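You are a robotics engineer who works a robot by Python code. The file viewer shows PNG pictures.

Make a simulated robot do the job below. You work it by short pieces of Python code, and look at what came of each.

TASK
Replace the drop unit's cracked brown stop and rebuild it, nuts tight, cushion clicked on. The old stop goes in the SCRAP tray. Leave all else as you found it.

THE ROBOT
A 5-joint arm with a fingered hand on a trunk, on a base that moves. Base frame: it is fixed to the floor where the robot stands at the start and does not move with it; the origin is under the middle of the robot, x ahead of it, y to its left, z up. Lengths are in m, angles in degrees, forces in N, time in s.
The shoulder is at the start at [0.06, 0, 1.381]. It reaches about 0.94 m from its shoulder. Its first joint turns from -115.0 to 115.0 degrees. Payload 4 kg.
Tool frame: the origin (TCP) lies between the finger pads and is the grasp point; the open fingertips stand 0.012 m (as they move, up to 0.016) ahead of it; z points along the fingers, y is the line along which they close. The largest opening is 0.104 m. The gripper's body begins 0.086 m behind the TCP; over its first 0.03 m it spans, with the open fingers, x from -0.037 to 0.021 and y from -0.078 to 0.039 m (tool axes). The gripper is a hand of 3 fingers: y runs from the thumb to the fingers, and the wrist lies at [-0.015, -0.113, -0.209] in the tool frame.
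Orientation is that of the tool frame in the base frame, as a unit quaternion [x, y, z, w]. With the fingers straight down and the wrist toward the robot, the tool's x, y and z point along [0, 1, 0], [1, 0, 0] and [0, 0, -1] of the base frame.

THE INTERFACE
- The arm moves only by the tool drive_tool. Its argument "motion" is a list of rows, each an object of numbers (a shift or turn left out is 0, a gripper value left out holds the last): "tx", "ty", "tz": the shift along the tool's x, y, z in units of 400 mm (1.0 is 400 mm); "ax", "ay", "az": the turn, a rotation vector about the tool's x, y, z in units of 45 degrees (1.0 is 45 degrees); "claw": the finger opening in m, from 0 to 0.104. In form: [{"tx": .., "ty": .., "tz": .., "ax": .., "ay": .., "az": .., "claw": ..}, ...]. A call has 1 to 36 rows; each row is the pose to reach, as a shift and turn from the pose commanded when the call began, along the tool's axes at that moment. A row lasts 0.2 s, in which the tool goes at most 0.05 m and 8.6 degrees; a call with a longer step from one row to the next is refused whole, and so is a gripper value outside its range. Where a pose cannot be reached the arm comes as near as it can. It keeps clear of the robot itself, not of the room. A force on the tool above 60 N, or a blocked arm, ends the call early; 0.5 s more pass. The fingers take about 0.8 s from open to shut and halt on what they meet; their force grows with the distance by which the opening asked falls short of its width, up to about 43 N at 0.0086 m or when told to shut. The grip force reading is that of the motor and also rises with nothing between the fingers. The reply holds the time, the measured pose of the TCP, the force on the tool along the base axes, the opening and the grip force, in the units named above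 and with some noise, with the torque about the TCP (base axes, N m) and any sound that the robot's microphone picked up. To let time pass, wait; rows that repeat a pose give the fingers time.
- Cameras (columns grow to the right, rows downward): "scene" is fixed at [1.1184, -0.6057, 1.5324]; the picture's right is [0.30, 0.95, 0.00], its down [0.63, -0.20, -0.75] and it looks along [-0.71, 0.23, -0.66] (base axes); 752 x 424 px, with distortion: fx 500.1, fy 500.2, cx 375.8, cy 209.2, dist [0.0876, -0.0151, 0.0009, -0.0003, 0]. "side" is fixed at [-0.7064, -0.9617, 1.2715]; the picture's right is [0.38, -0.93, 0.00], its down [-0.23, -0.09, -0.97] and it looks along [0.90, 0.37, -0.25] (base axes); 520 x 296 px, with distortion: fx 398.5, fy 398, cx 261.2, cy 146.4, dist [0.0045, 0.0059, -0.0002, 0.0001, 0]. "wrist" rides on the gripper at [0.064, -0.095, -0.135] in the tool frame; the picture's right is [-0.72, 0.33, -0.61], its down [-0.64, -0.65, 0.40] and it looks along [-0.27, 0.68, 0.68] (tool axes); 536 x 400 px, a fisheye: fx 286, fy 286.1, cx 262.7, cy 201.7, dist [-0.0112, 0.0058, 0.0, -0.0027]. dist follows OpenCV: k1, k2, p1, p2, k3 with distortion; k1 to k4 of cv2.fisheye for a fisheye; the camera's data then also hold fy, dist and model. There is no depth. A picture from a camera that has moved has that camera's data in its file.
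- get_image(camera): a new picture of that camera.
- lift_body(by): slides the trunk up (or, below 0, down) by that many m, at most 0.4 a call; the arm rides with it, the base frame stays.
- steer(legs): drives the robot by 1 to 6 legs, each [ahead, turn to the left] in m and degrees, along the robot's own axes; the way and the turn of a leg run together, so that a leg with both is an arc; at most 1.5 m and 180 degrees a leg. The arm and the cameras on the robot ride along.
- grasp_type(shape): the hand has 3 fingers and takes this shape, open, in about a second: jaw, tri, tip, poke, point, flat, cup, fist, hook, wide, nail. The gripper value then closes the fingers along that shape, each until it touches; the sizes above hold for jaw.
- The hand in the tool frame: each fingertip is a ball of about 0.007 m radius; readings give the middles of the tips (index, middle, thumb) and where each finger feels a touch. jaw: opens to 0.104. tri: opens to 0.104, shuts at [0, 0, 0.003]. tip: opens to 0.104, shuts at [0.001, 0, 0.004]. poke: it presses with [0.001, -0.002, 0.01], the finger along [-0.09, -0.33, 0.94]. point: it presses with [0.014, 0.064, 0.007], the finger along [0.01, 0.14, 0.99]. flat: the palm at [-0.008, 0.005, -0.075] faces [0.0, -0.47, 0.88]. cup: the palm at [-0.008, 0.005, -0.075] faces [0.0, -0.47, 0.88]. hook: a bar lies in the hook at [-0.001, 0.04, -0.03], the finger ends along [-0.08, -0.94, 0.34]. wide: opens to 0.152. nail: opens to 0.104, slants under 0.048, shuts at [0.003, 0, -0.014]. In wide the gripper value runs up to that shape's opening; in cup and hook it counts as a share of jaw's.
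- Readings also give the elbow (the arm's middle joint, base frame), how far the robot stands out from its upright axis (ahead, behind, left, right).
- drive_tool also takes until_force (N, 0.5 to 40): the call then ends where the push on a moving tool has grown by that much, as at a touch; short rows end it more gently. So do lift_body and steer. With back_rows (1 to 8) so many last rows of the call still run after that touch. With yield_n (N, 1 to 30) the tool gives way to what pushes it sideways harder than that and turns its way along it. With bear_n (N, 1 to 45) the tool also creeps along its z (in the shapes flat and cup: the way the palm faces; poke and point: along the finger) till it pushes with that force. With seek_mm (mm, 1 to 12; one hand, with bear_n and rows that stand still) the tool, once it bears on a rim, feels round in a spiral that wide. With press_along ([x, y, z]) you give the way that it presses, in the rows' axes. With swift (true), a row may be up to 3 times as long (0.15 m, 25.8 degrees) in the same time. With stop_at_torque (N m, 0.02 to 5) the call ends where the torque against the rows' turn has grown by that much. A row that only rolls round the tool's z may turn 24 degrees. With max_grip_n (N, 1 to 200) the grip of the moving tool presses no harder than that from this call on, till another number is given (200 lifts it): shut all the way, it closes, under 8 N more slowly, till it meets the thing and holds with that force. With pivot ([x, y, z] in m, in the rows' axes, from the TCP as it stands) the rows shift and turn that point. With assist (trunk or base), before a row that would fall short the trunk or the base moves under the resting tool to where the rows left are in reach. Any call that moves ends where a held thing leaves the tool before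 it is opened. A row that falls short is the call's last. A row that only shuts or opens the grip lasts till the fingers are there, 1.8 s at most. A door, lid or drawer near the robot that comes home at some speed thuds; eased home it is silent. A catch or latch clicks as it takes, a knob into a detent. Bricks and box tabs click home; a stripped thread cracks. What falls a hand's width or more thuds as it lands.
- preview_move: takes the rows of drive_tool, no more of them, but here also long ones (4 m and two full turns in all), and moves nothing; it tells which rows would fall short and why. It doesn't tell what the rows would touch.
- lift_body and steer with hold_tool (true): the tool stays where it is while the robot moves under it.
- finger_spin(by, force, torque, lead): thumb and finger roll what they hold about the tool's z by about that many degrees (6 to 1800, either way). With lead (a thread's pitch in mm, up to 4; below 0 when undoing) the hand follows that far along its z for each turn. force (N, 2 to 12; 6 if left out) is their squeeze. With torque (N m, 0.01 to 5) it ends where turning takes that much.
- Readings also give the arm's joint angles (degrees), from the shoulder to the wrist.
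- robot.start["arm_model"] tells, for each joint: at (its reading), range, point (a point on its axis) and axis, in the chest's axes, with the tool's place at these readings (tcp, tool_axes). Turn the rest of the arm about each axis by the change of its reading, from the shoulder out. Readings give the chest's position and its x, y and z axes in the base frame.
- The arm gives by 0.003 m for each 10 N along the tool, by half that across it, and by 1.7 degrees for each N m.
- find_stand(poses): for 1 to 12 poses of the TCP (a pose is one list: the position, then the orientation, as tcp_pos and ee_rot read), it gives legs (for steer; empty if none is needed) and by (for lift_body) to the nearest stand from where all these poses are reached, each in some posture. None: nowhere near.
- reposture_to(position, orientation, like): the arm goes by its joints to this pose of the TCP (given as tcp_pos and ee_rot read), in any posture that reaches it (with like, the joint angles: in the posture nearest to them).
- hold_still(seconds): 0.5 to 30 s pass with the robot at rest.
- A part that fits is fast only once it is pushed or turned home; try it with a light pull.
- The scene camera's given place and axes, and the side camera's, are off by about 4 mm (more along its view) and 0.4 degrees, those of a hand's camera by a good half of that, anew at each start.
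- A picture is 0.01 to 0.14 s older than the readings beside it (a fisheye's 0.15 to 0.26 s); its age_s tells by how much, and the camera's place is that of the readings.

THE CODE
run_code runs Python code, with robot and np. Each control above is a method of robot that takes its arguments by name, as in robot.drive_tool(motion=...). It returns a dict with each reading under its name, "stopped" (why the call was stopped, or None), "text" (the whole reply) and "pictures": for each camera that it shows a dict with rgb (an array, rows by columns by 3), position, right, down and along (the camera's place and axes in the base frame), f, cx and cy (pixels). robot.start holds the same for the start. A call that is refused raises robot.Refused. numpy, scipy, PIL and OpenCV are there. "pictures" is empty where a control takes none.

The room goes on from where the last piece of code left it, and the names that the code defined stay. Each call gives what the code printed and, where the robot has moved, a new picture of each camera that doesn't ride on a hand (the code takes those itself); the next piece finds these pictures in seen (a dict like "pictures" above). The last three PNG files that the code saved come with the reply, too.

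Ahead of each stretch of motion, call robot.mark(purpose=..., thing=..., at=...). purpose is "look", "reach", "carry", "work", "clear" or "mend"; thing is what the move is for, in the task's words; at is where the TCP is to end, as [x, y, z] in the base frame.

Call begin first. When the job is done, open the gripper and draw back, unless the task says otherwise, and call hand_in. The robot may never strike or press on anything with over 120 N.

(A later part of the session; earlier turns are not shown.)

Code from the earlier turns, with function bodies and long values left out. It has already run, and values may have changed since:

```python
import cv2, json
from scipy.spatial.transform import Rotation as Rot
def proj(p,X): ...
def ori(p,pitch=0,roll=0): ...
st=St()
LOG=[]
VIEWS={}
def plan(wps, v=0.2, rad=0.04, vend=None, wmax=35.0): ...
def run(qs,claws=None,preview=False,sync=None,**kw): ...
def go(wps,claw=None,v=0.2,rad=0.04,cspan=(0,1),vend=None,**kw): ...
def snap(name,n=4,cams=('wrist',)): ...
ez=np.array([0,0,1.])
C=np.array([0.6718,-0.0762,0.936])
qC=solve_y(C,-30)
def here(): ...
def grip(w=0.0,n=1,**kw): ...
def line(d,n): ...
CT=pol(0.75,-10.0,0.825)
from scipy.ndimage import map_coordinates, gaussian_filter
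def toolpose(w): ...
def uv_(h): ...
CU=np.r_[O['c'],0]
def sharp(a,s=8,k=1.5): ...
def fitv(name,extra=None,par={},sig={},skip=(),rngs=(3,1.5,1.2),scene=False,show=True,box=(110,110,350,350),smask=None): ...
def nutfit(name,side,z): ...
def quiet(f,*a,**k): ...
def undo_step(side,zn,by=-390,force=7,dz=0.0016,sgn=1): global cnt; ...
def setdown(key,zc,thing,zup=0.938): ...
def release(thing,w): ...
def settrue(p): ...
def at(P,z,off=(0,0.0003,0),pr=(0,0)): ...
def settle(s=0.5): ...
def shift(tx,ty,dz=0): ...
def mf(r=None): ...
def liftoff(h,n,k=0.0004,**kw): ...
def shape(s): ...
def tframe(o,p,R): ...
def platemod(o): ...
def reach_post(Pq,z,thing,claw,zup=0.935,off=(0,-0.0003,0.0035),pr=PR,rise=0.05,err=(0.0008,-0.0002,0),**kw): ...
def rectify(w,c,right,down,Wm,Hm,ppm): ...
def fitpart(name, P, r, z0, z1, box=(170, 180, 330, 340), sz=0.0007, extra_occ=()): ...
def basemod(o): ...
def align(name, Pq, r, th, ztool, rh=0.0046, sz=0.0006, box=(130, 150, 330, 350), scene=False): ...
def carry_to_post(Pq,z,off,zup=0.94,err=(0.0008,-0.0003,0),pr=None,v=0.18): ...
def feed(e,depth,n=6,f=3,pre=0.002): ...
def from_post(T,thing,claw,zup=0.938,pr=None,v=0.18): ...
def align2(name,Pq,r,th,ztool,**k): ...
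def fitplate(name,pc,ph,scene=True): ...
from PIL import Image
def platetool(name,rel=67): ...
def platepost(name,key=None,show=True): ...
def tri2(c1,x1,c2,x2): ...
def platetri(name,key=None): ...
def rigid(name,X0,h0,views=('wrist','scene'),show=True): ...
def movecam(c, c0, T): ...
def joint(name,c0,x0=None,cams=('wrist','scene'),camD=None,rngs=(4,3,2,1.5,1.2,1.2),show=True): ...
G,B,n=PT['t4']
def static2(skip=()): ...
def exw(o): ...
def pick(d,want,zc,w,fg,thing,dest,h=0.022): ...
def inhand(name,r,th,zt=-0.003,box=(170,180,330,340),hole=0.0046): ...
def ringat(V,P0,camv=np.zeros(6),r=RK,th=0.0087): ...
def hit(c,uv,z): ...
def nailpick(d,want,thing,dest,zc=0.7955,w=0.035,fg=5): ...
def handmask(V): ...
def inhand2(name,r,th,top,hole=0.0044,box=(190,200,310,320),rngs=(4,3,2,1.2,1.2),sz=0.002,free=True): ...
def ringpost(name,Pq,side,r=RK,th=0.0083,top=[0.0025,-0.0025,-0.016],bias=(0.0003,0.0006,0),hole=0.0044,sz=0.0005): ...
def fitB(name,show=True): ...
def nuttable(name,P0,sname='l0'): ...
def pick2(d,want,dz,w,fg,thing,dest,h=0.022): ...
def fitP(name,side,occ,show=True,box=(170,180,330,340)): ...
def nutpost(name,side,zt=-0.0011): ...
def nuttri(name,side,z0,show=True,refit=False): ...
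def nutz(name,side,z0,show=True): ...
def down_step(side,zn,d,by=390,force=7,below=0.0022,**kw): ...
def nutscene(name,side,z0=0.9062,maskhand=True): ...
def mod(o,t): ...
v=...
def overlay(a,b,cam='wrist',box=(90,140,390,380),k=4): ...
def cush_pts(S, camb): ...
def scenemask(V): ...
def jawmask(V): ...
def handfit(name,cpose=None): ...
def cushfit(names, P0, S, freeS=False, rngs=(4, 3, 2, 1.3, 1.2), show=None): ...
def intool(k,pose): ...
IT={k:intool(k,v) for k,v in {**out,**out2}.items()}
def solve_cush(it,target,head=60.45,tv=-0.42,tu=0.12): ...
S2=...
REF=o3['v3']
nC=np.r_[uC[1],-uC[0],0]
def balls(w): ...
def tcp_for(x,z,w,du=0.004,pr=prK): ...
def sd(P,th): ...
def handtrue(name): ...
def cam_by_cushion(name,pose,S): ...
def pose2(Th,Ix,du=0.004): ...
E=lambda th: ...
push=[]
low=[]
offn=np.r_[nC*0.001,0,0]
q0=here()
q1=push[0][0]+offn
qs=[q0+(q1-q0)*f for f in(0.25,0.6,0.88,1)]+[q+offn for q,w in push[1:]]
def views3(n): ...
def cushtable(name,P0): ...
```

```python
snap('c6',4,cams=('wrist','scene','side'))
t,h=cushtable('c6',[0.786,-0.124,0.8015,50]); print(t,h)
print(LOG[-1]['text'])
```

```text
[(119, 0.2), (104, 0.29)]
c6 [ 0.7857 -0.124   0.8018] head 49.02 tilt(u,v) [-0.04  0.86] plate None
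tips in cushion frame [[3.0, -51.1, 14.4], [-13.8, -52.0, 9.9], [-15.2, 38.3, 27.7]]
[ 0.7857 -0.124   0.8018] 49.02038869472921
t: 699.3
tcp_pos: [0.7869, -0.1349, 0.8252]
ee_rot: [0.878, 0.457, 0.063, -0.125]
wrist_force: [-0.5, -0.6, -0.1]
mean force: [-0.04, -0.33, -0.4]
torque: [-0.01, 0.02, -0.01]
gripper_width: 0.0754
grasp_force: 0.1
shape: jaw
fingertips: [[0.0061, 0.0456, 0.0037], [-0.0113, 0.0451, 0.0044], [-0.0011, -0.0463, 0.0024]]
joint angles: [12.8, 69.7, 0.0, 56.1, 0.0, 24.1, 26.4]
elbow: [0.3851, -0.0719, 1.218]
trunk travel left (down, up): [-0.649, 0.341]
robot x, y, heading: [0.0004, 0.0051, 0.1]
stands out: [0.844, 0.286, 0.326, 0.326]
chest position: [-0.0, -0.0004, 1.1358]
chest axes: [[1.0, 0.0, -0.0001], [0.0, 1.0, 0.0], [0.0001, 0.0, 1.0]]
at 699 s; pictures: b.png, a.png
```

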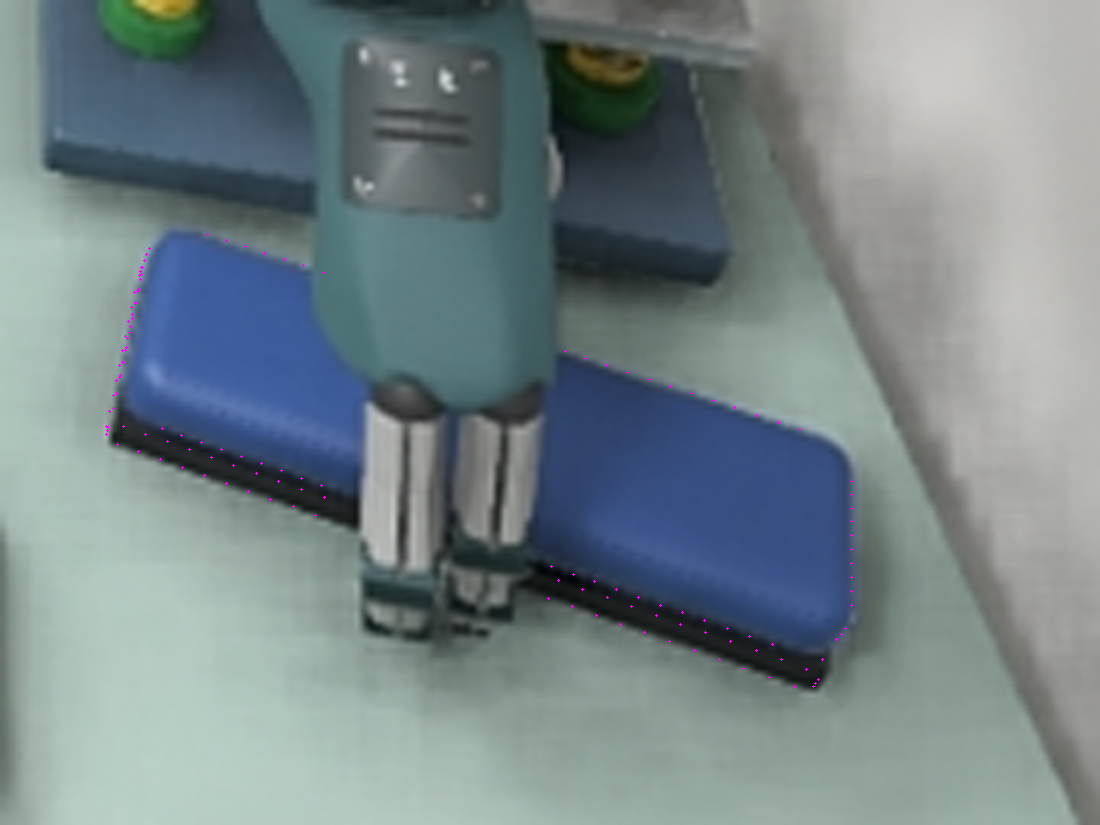

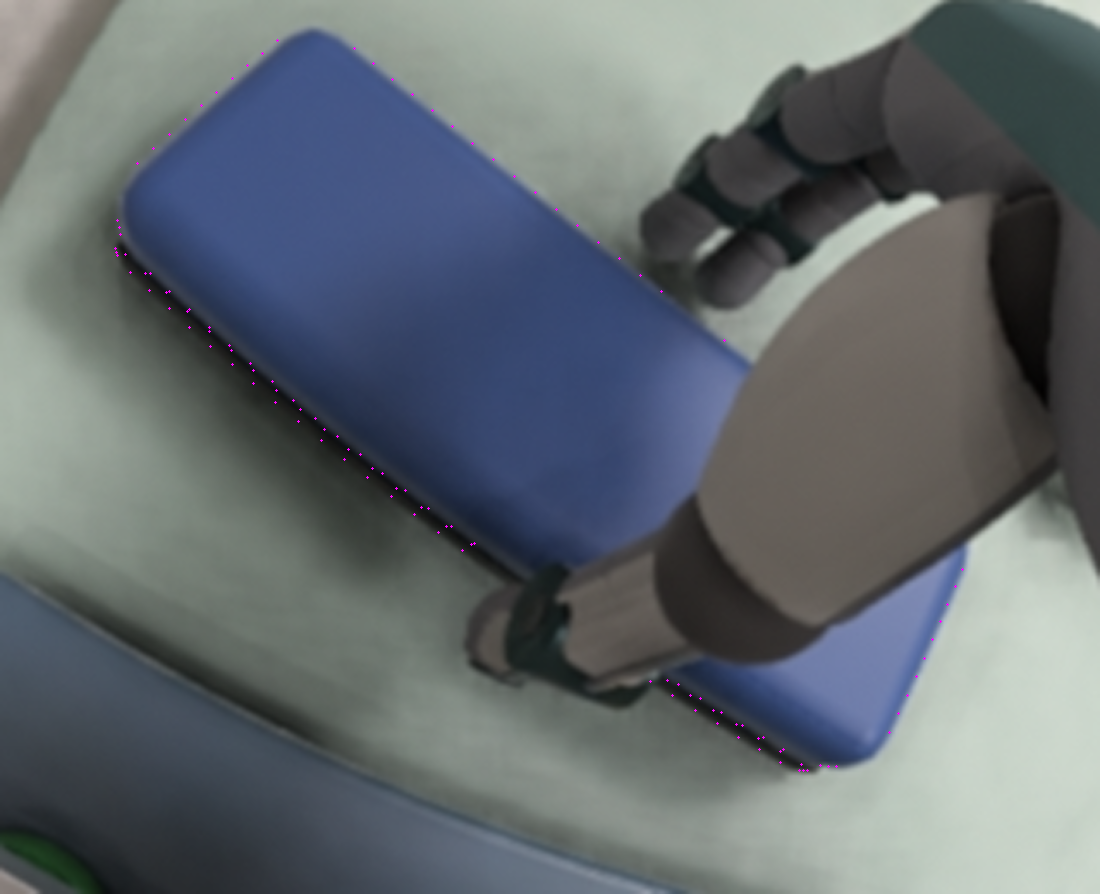

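```python
def cframe(t,h): return np.array(t),Rot.from_euler('z',h,degrees=True)
def tipsin(q,w,t,h):
    t,Rc=cframe(t,h); return Rc.inv().apply(q[:3]+ori(q[:3],q[3],q[4]).apply(balls(w))-t)
def place_f(t,h,u,v,z,w,pr):
    # TCP such that the mean of the two finger balls is at (u,v,z) in the cushion frame
    t_,Rc=cframe(t,h); goal=t_+Rc.apply([u,v,z]); p=goal.copy()
    for i in range(5): p=goal-ori(p,*pr).apply(balls(w)[:2].mean(0))
    return np.r_[p,pr]
t0=np.array([0.7857,-0.124,0.8015]); h0=49.0
print((tipsin(here(),0.076,t0,h0)*1000).round(1))
q1=place_f(t0,h0,0.058,-0.041,0.0135,0.070,(7,26)); print(q1,(tipsin(q1,0.070,t0,h0)*1000).round(1))
q2=place_f(t0,h0,0.058,-0.041+0.005+0.013,0.0135,0.070,(7,26)); print(q2)
print((tipsin(q2,0.070,np.r_[CU[:2],0.8015],60.2)*1000).round(1))
robot.mark(purpose='mend',thing='cushion',at=[float(x) for x in q2[:3]])
go([q1],claw=0.070,v=0.1)
n=5; run([q1+(q2-q1)*(i+1)/n for i in range(n)])
snap('c7',4,cams=('wrist','scene','side'))
u,v=uv_(h0)
t,h=cushtable('c7',[*(t0+0.006*v),55.5]); print(t,h)
```

```text
[[  4.5 -50.2  15. ]
 [-12.  -51.8  11.3]
 [-13.2  38.1  29.4]]
[ 0.82   -0.0858  0.8262  7.     26.    ] [[ 66.2 -39.6  15.4]
 [ 49.8 -42.4  11.6]
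 [ 43.3  41.4  28.8]]
[ 0.8061 -0.0744  0.8262  7.     26.    ]
[[  74.9 -157.6   15.4]
 [  58.3 -157.3   11.6]
 [  67.2  -73.8   28.8]]
Traceback (most recent call last):
  File "code150", line 15, in <module>
    go([q1],claw=0.070,v=0.1)
    ~~^^^^^^^^^^^^^^^^^^^^^^^
  File "code7", line 53, in go
    qs=plan(wps,v,rad,vend); n=len(qs); cl=None
  File "code7", line 24, in plan
    Q=np.array(Q,float); k=v/wmax; Wt=np.array([1,1,1,k,k]); pts=[Q[0]]
ValueError: setting an array element with a sequence. The requested array has an inhomogeneous shape after 1 dimensions. The detected shape was (2,) + inhomogeneous part.
at 699 s; pictures: none, as the robot has not moved
```

```python
robot.mark(purpose='mend',thing='cushion',at=[float(x) for x in q2[:3]])
qs=plan([q1[:3]],v=0.1); n0=len(qs)
cl=[0.076+(0.070-0.076)*(i+1)/n0 for i in range(n0)]
n=5; qs+= [q1+(q2-q1)*(i+1)/n for i in range(n)]; cl+=[0.070]*n
run(qs,cl)
import time; time.sleep(0.4)
snap('c7',4,cams=('wrist','scene','side'))
u,v=uv_(h0)
t,h=cushtable('c7',[*(t0-0.006*v),55.5]); print(t,h)
```

```text
t 701.4 tcp [ 0.8064 -0.0744  0.8262] d(mm) [ 0.3  0.  -0. ] dR [ 0.2  0.  -0.5] F [0.6, -1.0, 0.2] T [0.02, 0.02, 0.0] w 0.0705 g 0.1 stop None
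    fingertips: [[0.0063, 0.042, 0.004], [-0.0113, 0.0416, 0.004], [-0.0001, -0.0428, 0.0033]]
    joints allow a turn about the tool's z of: [0.0, 0.0]
[(125, 0.12), (72, 0.28)]
c7 [ 0.7795 -0.1196  0.8003] head 56.08 tilt(u,v) [-0.51  0.25] plate None
tips in cushion frame [[61.8, -36.5, 15.5], [44.6, -36.9, 11.9], [48.7, 46.5, 28.5]]
[ 0.7795 -0.1196  0.8003] 56.07843147013024
at 701 s; pictures: scene, side, b.png, a.png
```

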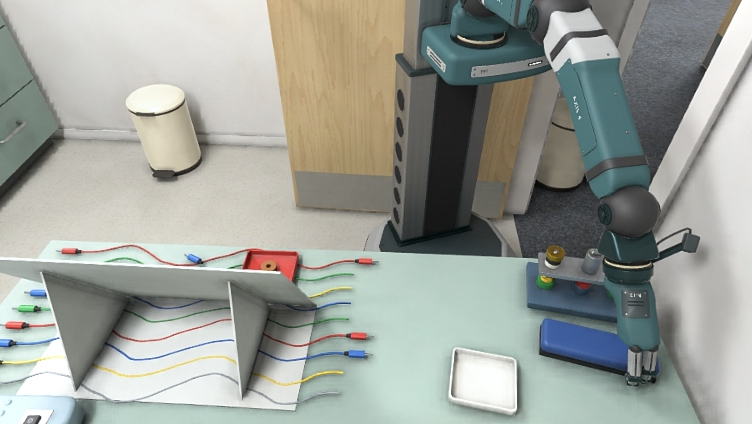

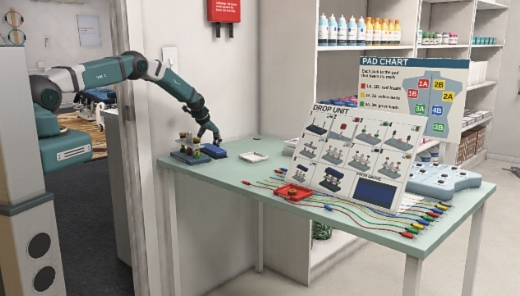

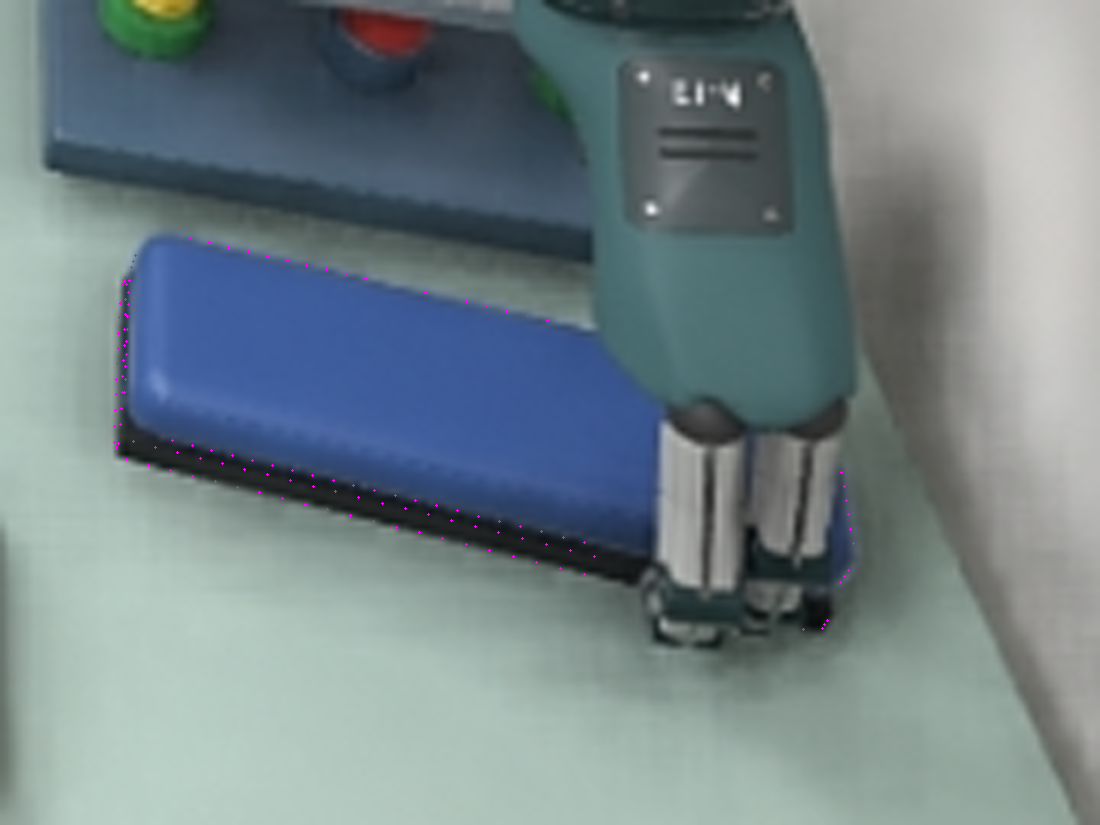

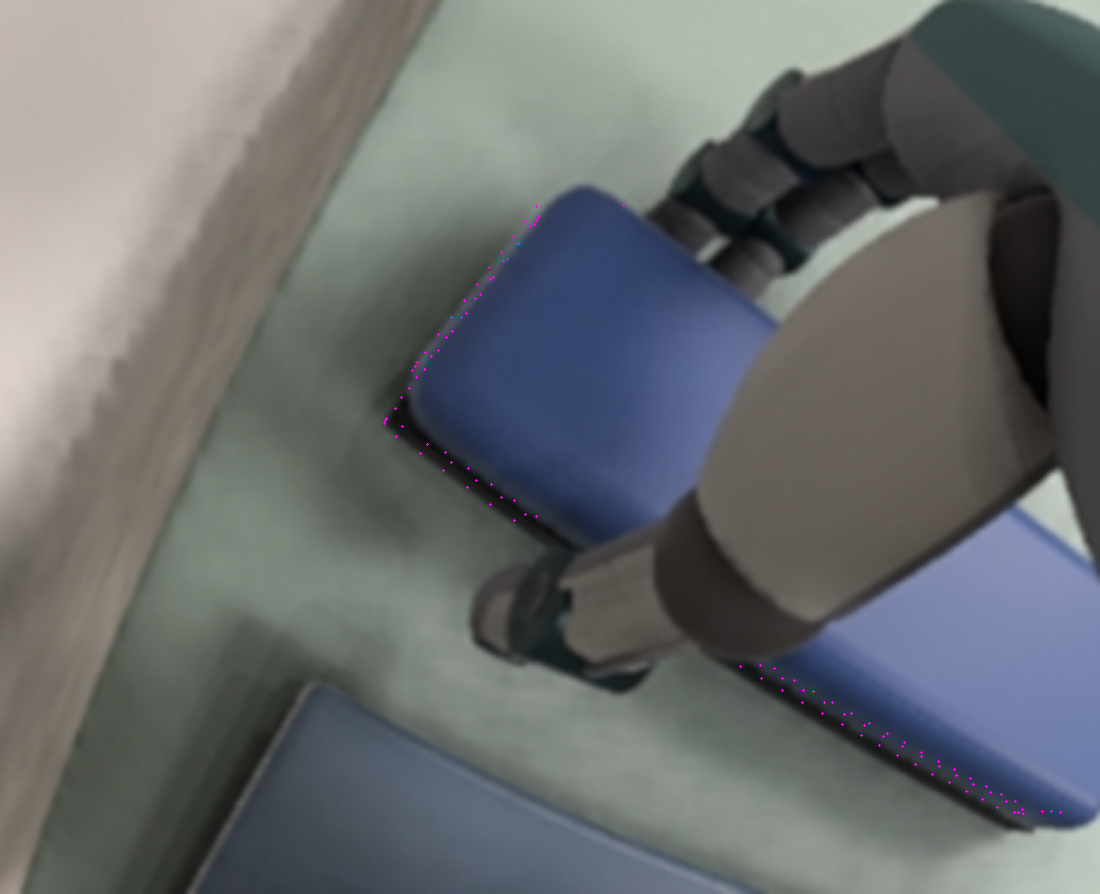

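```python
snap('c8',6,cams=('wrist','scene','side'))
t,h=cushtable('c8',[0.7795,-0.1196,0.8012,56]); print(t,h)
def xhead(p,pr):
    a=ori(p,*pr).apply([1,0,0]); return np.degrees(np.arctan2(a[1],a[0]))
for p in [(0.779,-0.1205,0.8175),(0.6735,-0.0763,0.93)]:
    R=ori(p,*qC); print(p,xhead(p,qC),R.as_matrix().round(3).tolist())
print(IT, REF)
```

```text
[(124, 0.14), (97, 0.22)]
c8 [ 0.7786 -0.1185  0.7986] head 55.04 tilt(u,v) [-2.04  0.37] plate None
tips in cushion frame [[62.5, -36.7, 15.8], [45.2, -37.4, 12.6], [48.2, 46.2, 28.7]]
[ 0.7786 -0.1185  0.7986] 55.036037386040775
(0.779, -0.1205, 0.8175) 57.999664968183616 [[0.509, 0.848, 0.147], [0.815, -0.53, 0.235], [0.278, -0.0, -0.961]]
(0.6735, -0.0763, 0.93) 60.0176517019346 [[0.48, 0.866, 0.139], [0.832, -0.5, 0.24], [0.278, -0.0, -0.961]]
{'v3': (array([-0.0067, -0.0028,  0.0228]), Rotation.from_matrix(array([[ 0.9598, -0.0052,  0.2805],
                            [-0.0033, -1.    , -0.007 ],
                            [ 0.2805,  0.0057, -0.9598]]))), 'v4': (array([-0.0079, -0.0025,  0.0229]), Rotation.from_matrix(array([[ 0.9582, -0.0094,  0.286 ],
                            [-0.0059, -0.9999, -0.0132],
                            [ 0.2861,  0.0109, -0.9581]]))), 'c1': (array([-0.0066, -0.0032,  0.0238]), Rotation.from_matrix(array([[ 0.9694, -0.0062,  0.2453],
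                            [-0.0074, -1.    ,  0.0041],
                            [ 0.2453, -0.0058, -0.9694]]))), 'c2': (array([-0.0112, -0.1357, -0.0334]), Rotation.from_matrix(array([[ 0.9636, -0.0584,  0.2608],
                            [-0.0592, -0.9982, -0.0046],
                            [ 0.2606, -0.011 , -0.9654]])))} (array([ 0.6712, -0.075 ,  0.9135]), Rotation.from_matrix(array([[ 0.4972, -0.8676, -0.0033],
                            [ 0.8676,  0.4971,  0.0056],
                            [-0.0032, -0.0056,  1.    ]])))
at 701 s; pictures: b.png, a.png
```

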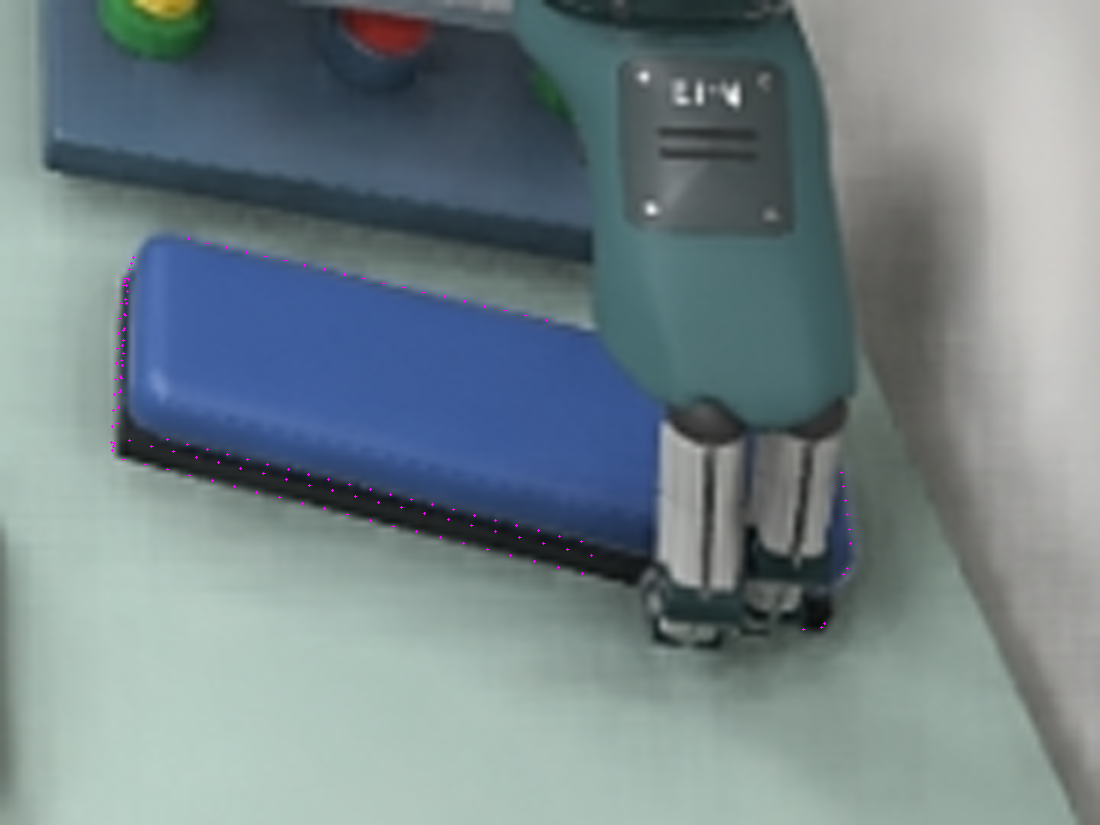

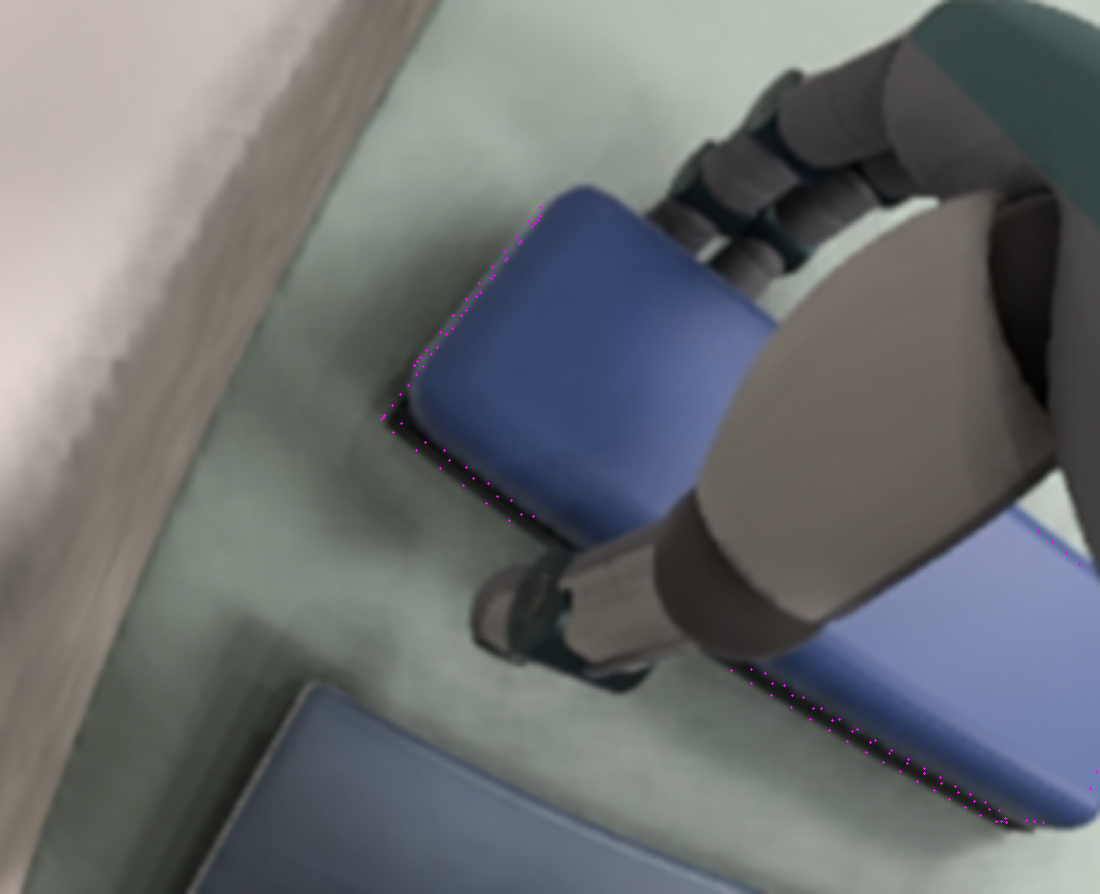

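```python
def edgehead(name,c,h,voff,z,us,rng=0.004,sign=None):
    p=VIEWS[name]['scene']; g=p['rgb'].astype(float); u,v=uv_(h); out=[]
    G=gaussian_filter(g,(0.5,0.5,0))
    for s in us:
        ds=np.linspace(-rng,rng,41); X=np.array([[*(np.array(c[:2])+s*u[:2]+(voff+d)*v[:2]),z] for d in ds]); px=proj(p,X)
        I=np.stack([map_coordinates(G[...,k],[px[:,1],px[:,0]],order=3) for k in range(3)],1)
        gr=np.gradient(I.sum(1)) if sign else np.linalg.norm(np.gradient(I,axis=0),axis=1)
        if sign: gr=np.maximum(gr*sign,0)
        w=np.maximum(gr-0.6*gr.max(),0); out.append((s,(w*ds).sum()/w.sum()))
    out=np.array(out); A=np.polyfit(out[:,0],out[:,1],1); res=out[:,1]-np.polyval(A,out[:,0])
    return round(h-np.degrees(A[0]),2),round((voff+A[1])*1000,2),round(res.std()*1000,2)
print('cushion outer bottom',edgehead('c8',[0.7795,-0.1196],56,0.0275,0.8015,np.linspace(-0.078,0.035,40),sign=1))
print('cushion inner top',edgehead('c8',[0.7795,-0.1196],56,-0.026,0.832,np.linspace(-0.07,0.015,40)))
print('c6 outer bottom',edgehead('c6',[0.7857,-0.124],49,0.0275,0.8015,np.r_[np.linspace(-0.078,-0.028,20),np.linspace(0.025,0.078,20)],sign=1))
print('base outer bottom',edgehead('c8',CU,60.2,0.0485,0.8015,np.linspace(-0.08,0.04,40),sign=1))
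print('base outer top',edgehead('c8',CU,60.2,0.0485,0.822,np.linspace(-0.08,0.04,40),sign=-1,rng=0.003))
```

```text
cushion outer bottom (np.float64(56.63), np.float64(29.0), np.float64(0.19))
cushion inner top (np.float64(56.56), np.float64(-24.78), np.float64(0.28))
c6 outer bottom (np.float64(49.28), np.float64(28.8), np.float64(0.21))
base outer bottom (np.float64(60.33), np.float64(46.34), np.float64(0.36))
base outer top (np.float64(60.44), np.float64(50.68), np.float64(0.24))
at 701 s; pictures: none, as the robot has not moved
```

```python
u,v=uv_(56.6)
robot.mark(purpose='mend',thing='cushion',at=(st.p-0.0034*v).tolist())
run(line(-0.0034*v,2))
snap('c9',6,cams=('wrist','scene','side'))
print('cushion outer bottom',edgehead('c9',[0.778,-0.1187],58.3,0.0275,0.8015,np.linspace(-0.078,0.035,40),sign=1))
print('cushion inner top',edgehead('c9',[0.778,-0.1187],58.3,-0.026,0.832,np.linspace(-0.07,0.015,40)))
t,h=cushtable('c9',[0.7785,-0.119,0.8012,58.3]); print(t,h)
```

```text
t 702.3 tcp [ 0.8023 -0.0726  0.8252] d(mm) [-1.  -0.1 -1. ] dR [ 0.3  0.  -0.4] F [1.1, -0.9, -0.5] T [0.01, 0.02, 0.0] w 0.0706 g 0.1 stop None
    fingertips: [[0.0063, 0.042, 0.004], [-0.0113, 0.0416, 0.004], [-0.0001, -0.0428, 0.0033]]
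    joints allow a turn about the tool's z of: [0.0, 0.0]
cushion outer bottom (np.float64(58.25), np.float64(29.08), np.float64(0.21))
cushion inner top (np.float64(58.34), np.float64(-24.77), np.float64(0.28))
[(118, 0.13), (105, 0.26)]
c9 [ 0.7779 -0.1189  0.8002] head 57.59 tilt(u,v) [-0.67  0.4 ] plate None
tips in cushion frame [[61.9, -36.8, 15.7], [44.7, -36.7, 12.1], [51.0, 46.6, 28.7]]
[ 0.7779 -0.1189  0.8002] 57.593992086549854
at 702 s; pictures: scene, side, b.png, a.png
```

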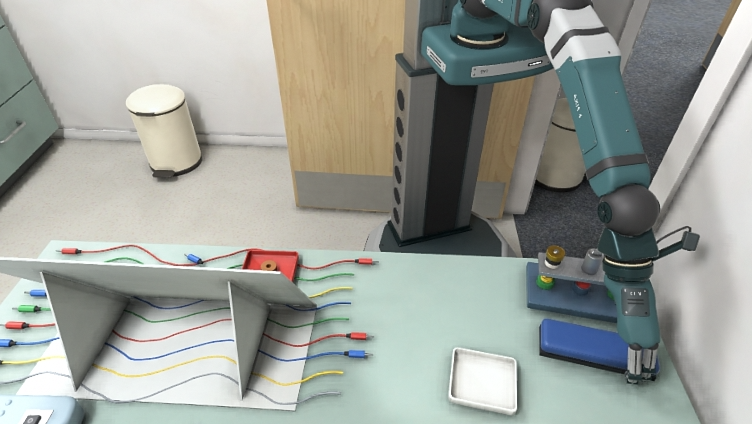

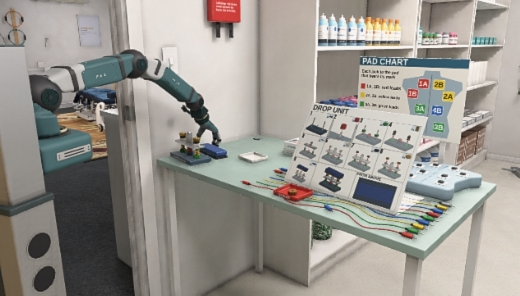

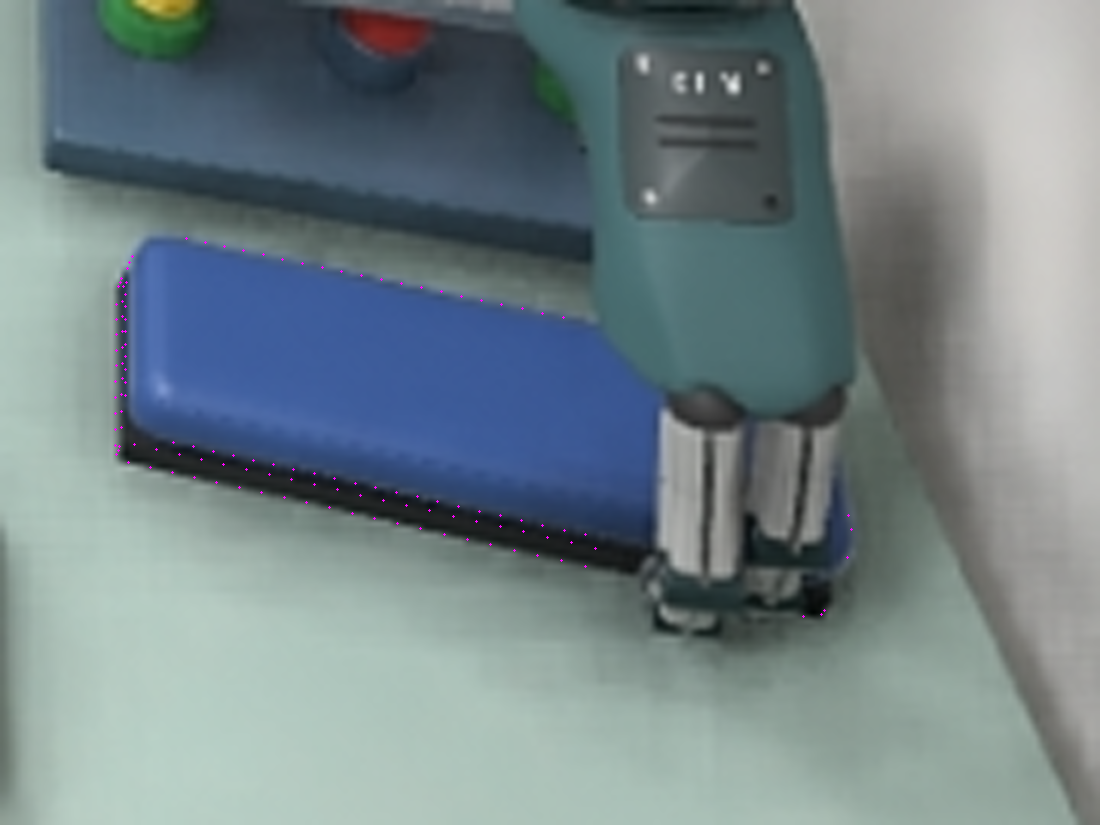

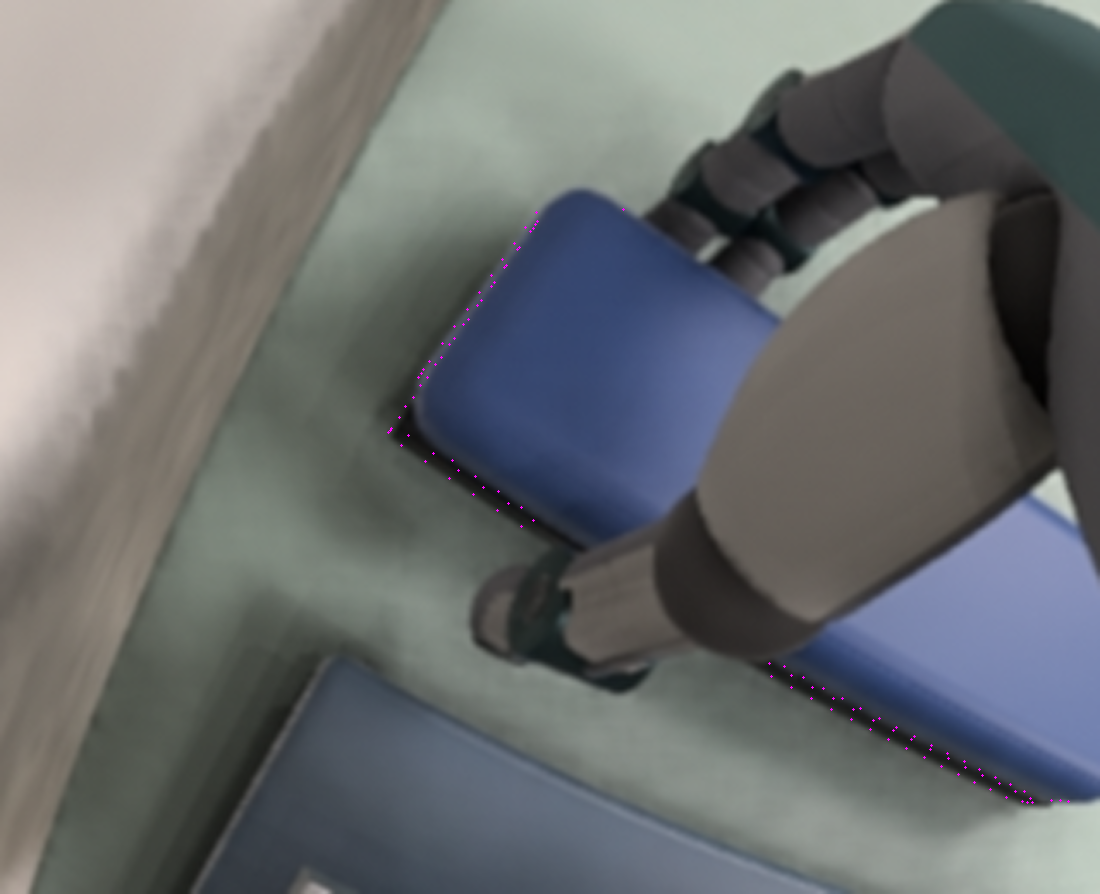

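```python
t0=np.array([0.7782,-0.1190,0.8015]); h0=58.3
u,v=uv_(h0)
qG=np.r_[t0-0.0003*u+0.0005*v+ez*0.0168,qC]
print(qG,(tipsin(qG,0.072,t0,h0)*1000).round(1).tolist())
qm=here()+np.r_[0.0045*v-0.008*u,-0.5,0]
qs=plan([(qm[:3],qm[3:]),(qG[:3],qG[3:])],v=0.08,rad=0.008)
for q in qs: print(q.round(4),(tipsin(q,0.072,t0,h0)*1000).round(1).tolist())
```

```text
[ 0.7785 -0.1195  0.8183 -2.8911 25.6412] [[6.4, -43.5, 14.6], [-9.9, -43.5, 9.9], [0.7, 43.5, 13.9]]
[ 0.8016 -0.0825  0.8258  6.0397 25.9797] [[51.8, -42.6, 15.5], [35.3, -42.7, 11.6], [42.1, 43.2, 27.8]]
[ 0.7953 -0.0935  0.8237  3.5708 25.8881] [[38.7, -43.4, 15.3], [22.2, -43.5, 11.2], [30.1, 42.9, 24.0]]
[ 0.7885 -0.104   0.8215  0.9615 25.7884] [[25.7, -43.5, 15.0], [9.3, -43.5, 10.6], [18.2, 43.2, 19.9]]
[ 0.782  -0.1141  0.8194 -1.5379 25.6929] [[13.2, -43.6, 14.7], [-3.2, -43.5, 10.2], [6.8, 43.4, 16.0]]
[ 0.7785 -0.1195  0.8183 -2.8911 25.6412] [[6.4, -43.5, 14.6], [-9.9, -43.5, 9.9], [0.7, 43.5, 13.9]]
at 702 s; pictures: none, as the robot has not moved
```

```python
robot.mark(purpose='reach',thing='cushion',at=qG[:3].tolist())
run(qs,[0.074]*len(qs))
time.sleep(0.3)
snap('c10',6,cams=('wrist','scene','side'))
t,h=cushtable('c10',[0.7782,-0.119,0.8013,58.3]); print(t,h)
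print('cushion outer bottom',edgehead('c10',[0.778,-0.1187],58.3,0.0275,0.8015,np.r_[np.linspace(-0.078,-0.028,20),np.linspace(0.028,0.078,20)],sign=1))
```

```text
t 703.8 tcp [ 0.779  -0.1189  0.8172] d(mm) [ 0.5  0.6 -1.1] dR [ 0.3 -0.2 -0.2] F [-0.6, -0.3, -0.2] T [-0.04, -0.02, -0.02] w 0.0744 g 0.1 stop None
    fingertips: [[0.0052, 0.0439, 0.004], [-0.0105, 0.0435, 0.0039], [0.0, -0.0443, 0.0026]]
    joints allow a turn about the tool's z of: [0.0, 0.0]
[(123, 0.18), (76, 0.22)]
c10 [ 0.7787 -0.1208  0.8018] head 58.14 tilt(u,v) [-0.05 -0.23] plate None
tips in cushion frame [[7.4, -44.3, 13.0], [-7.7, -43.8, 8.7], [2.7, 43.9, 13.2]]
[ 0.7787 -0.1208  0.8018] 58.14297482782603
cushion outer bottom (np.float64(58.26), np.float64(29.04), np.float64(0.26))
at 704 s; pictures: scene, side, b.png, a.png
```

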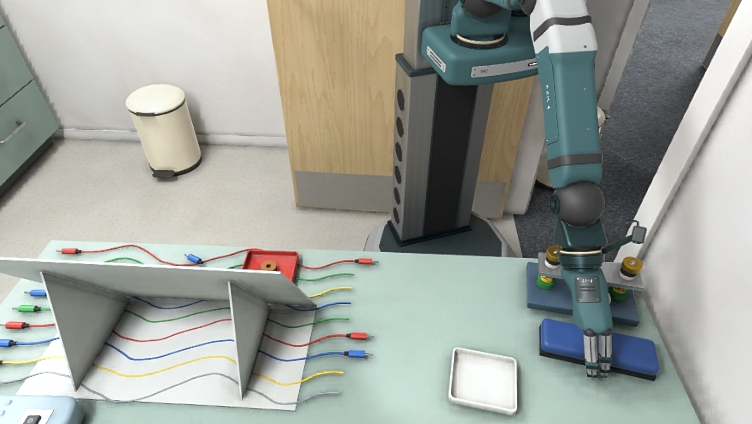

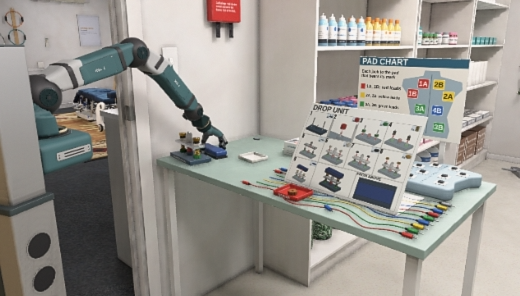

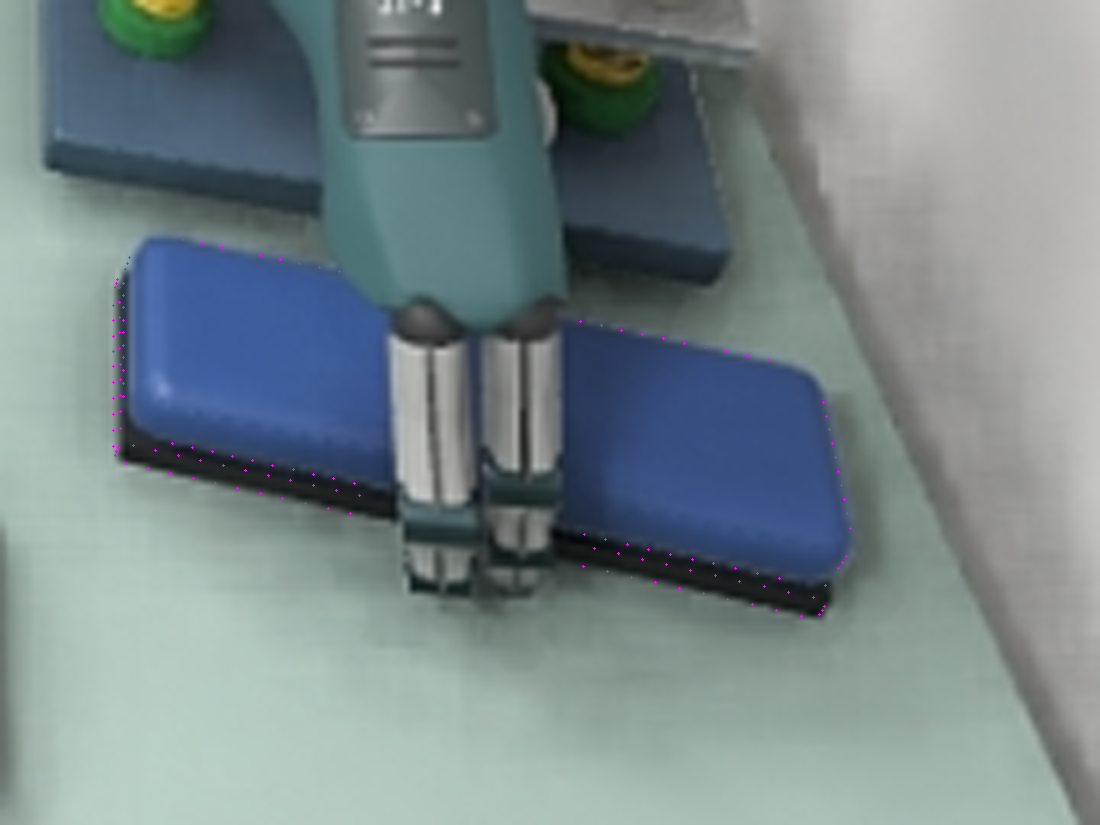

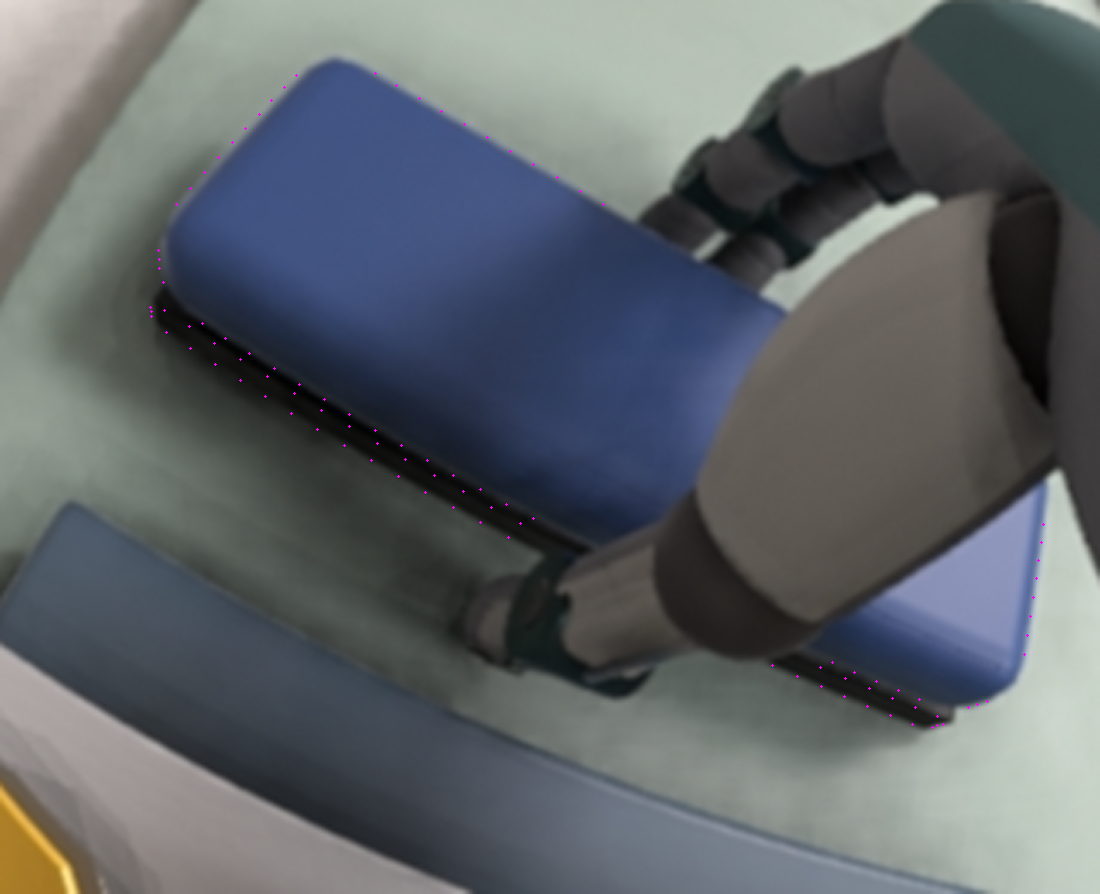

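```python
robot.mark(purpose='reach',thing='cushion',at=st.p.tolist())
r=grip(0.0,3,max_grip_n=20)
if r['grasp_force']<15: r=settle(0.6)
snap('c11',6,cams=('wrist','scene','side'))
t,h=cushtable('c11',[0.7787,-0.1205,0.8015,58.2]); print(t,h)
```

```text
t 705.6 tcp [ 0.7788 -0.1189  0.8169] d(mm) [ 0.3  0.6 -1.4] dR [ 0.3 -0.2 -0.2] F [0.3, -0.1, 0.1] T [-0.01, -0.01, 0.01] w 0.0499 g 19.8 stop None
    mean force: [0.0, -0.3, -0.12]
    fingertips: [[0.0057, 0.032, 0.0036], [-0.0113, 0.0323, 0.004], [0.0001, -0.0345, 0.003]]
    touch: [[0.0059, 0.0283, 0.004], [-0.0111, 0.0275, 0.0043], [-0.0002, -0.0301, 0.0034]]
    joints allow a turn about the tool's z of: [0.0, 0.0]
[(123, 0.24), (82, 0.16)]
c11 [ 0.7761 -0.1192  0.8013] head 58.15 tilt(u,v) [-0.07 -0.06] plate None
tips in cushion frame [[7.7, -35.2, 13.9], [-8.5, -35.4, 8.7], [2.7, 31.3, 12.9]]
[ 0.7761 -0.1192  0.8013] 58.15284572184755
at 706 s; pictures: scene, side, b.png, a.png
```

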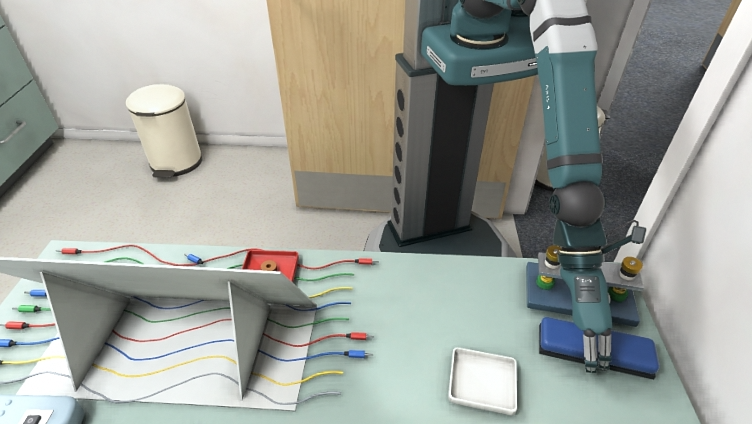

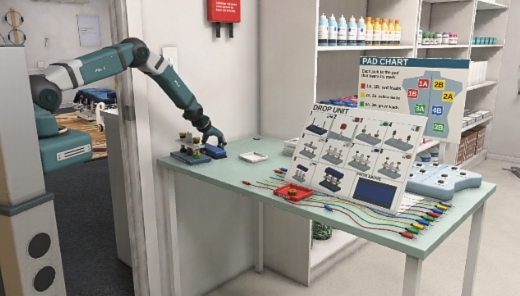

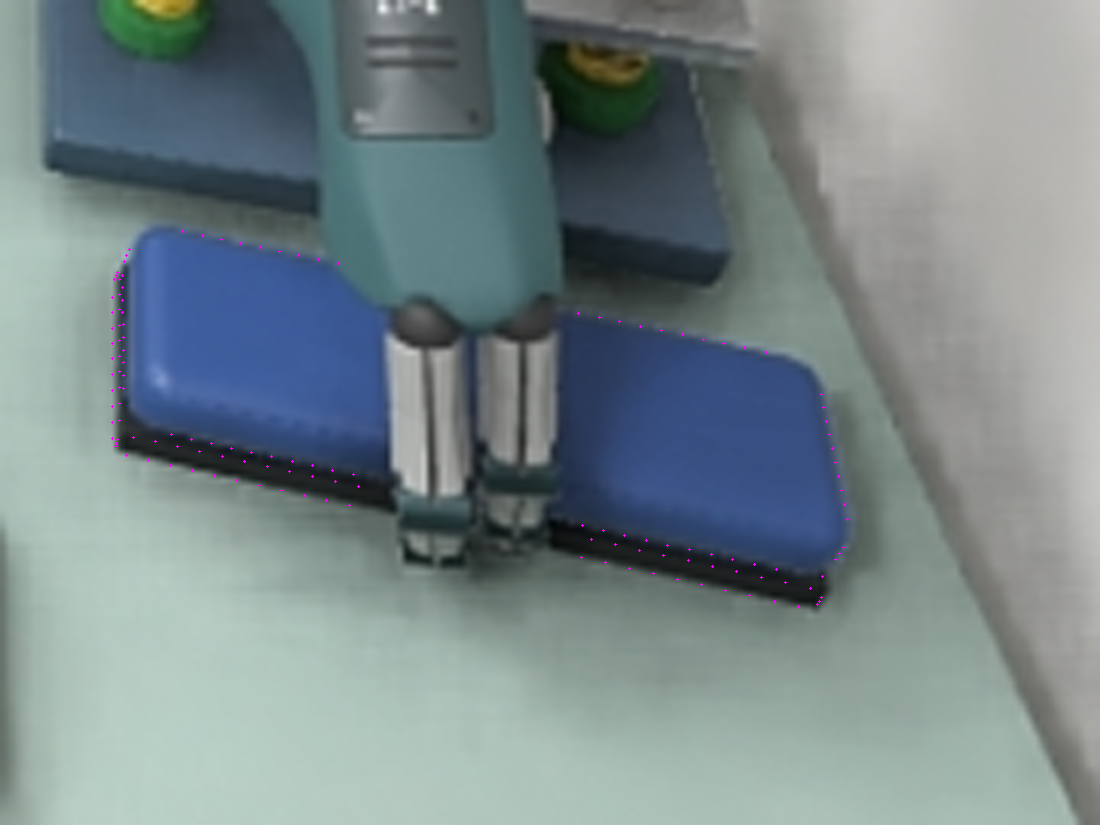

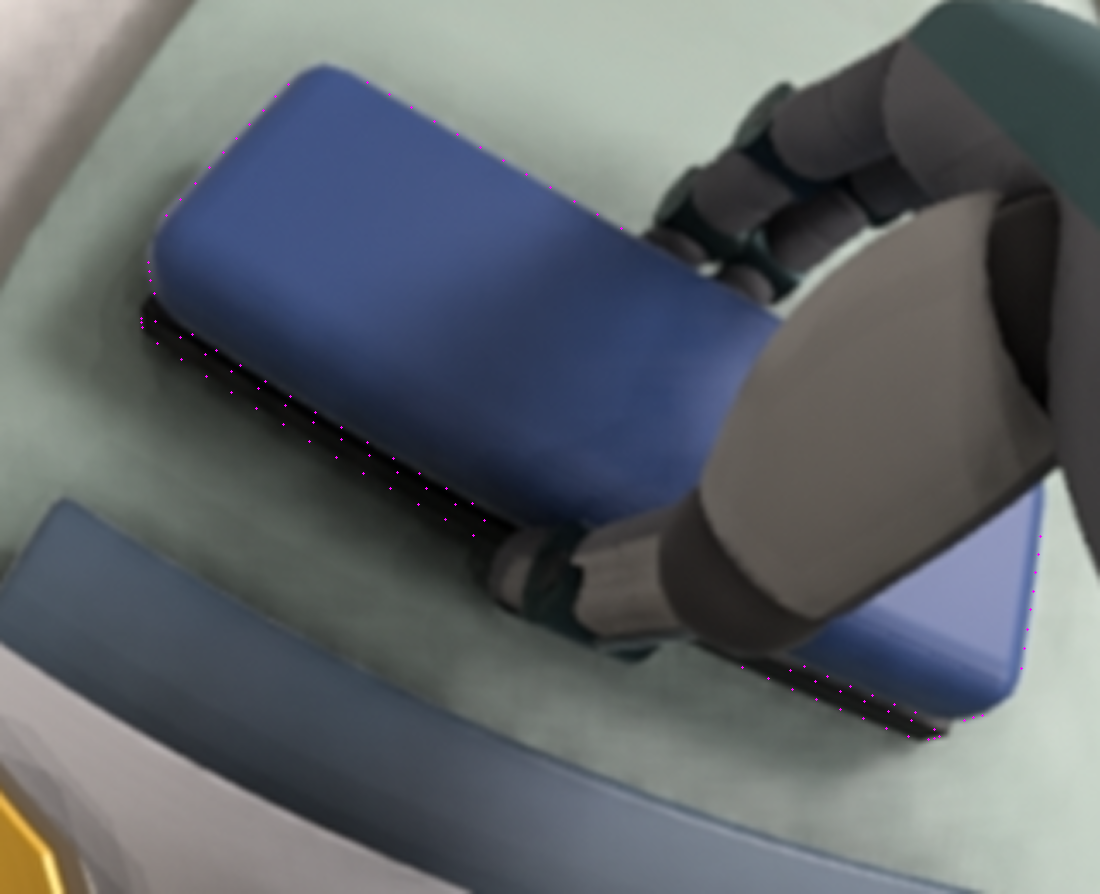

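```python
robot.mark(purpose='carry',thing='cushion',at=[0.6735,-0.0757,0.943])
liftoff(0.012,4)
time.sleep(0.5)
snap('c12',6,cams=('wrist','scene','side'))
o,_=cushfit(['c12'],[[0.7761,-0.1192,0.8135,58.2]],S2,False,show=None,rngs=(4,3,2,1.3))
overlay('c11','c12')
it12=intool('c12',o['c12']); print(it12[0]*1000,it12[1].as_matrix().round(4))
```

```text
t 706.7 tcp [ 0.7792 -0.1181  0.8292] d(mm) [ 0.7  1.5 -1.1] dR [ 0.3 -0.2 -0.2] F [0.8, 0.9, -1.2] T [0.02, 0.03, -0.01] w 0.0501 g 20.2 stop None
    fingertips: [[0.0057, 0.032, 0.0036], [-0.0113, 0.0323, 0.004], [0.0001, -0.0345, 0.003]]
    touch: [[0.0058, 0.028, 0.004], [-0.0106, 0.0282, 0.0042], [-0.0004, -0.029, 0.0028]]
    joints allow a turn about the tool's z of: [0.0, 0.0]
[(135, 0.21), (84, 0.14)]
c12 [ 0.7755 -0.1185  0.8127] head 57.97 tilt(u,v) [0.03 0.32] plate None
[-6.218  -3.1309 15.338 ] [[ 0.9592 -0.0034  0.2827]
 [-0.0053 -1.      0.0061]
 [ 0.2827 -0.0073 -0.9592]]
at 707 s; pictures: scene, side, c.png
```

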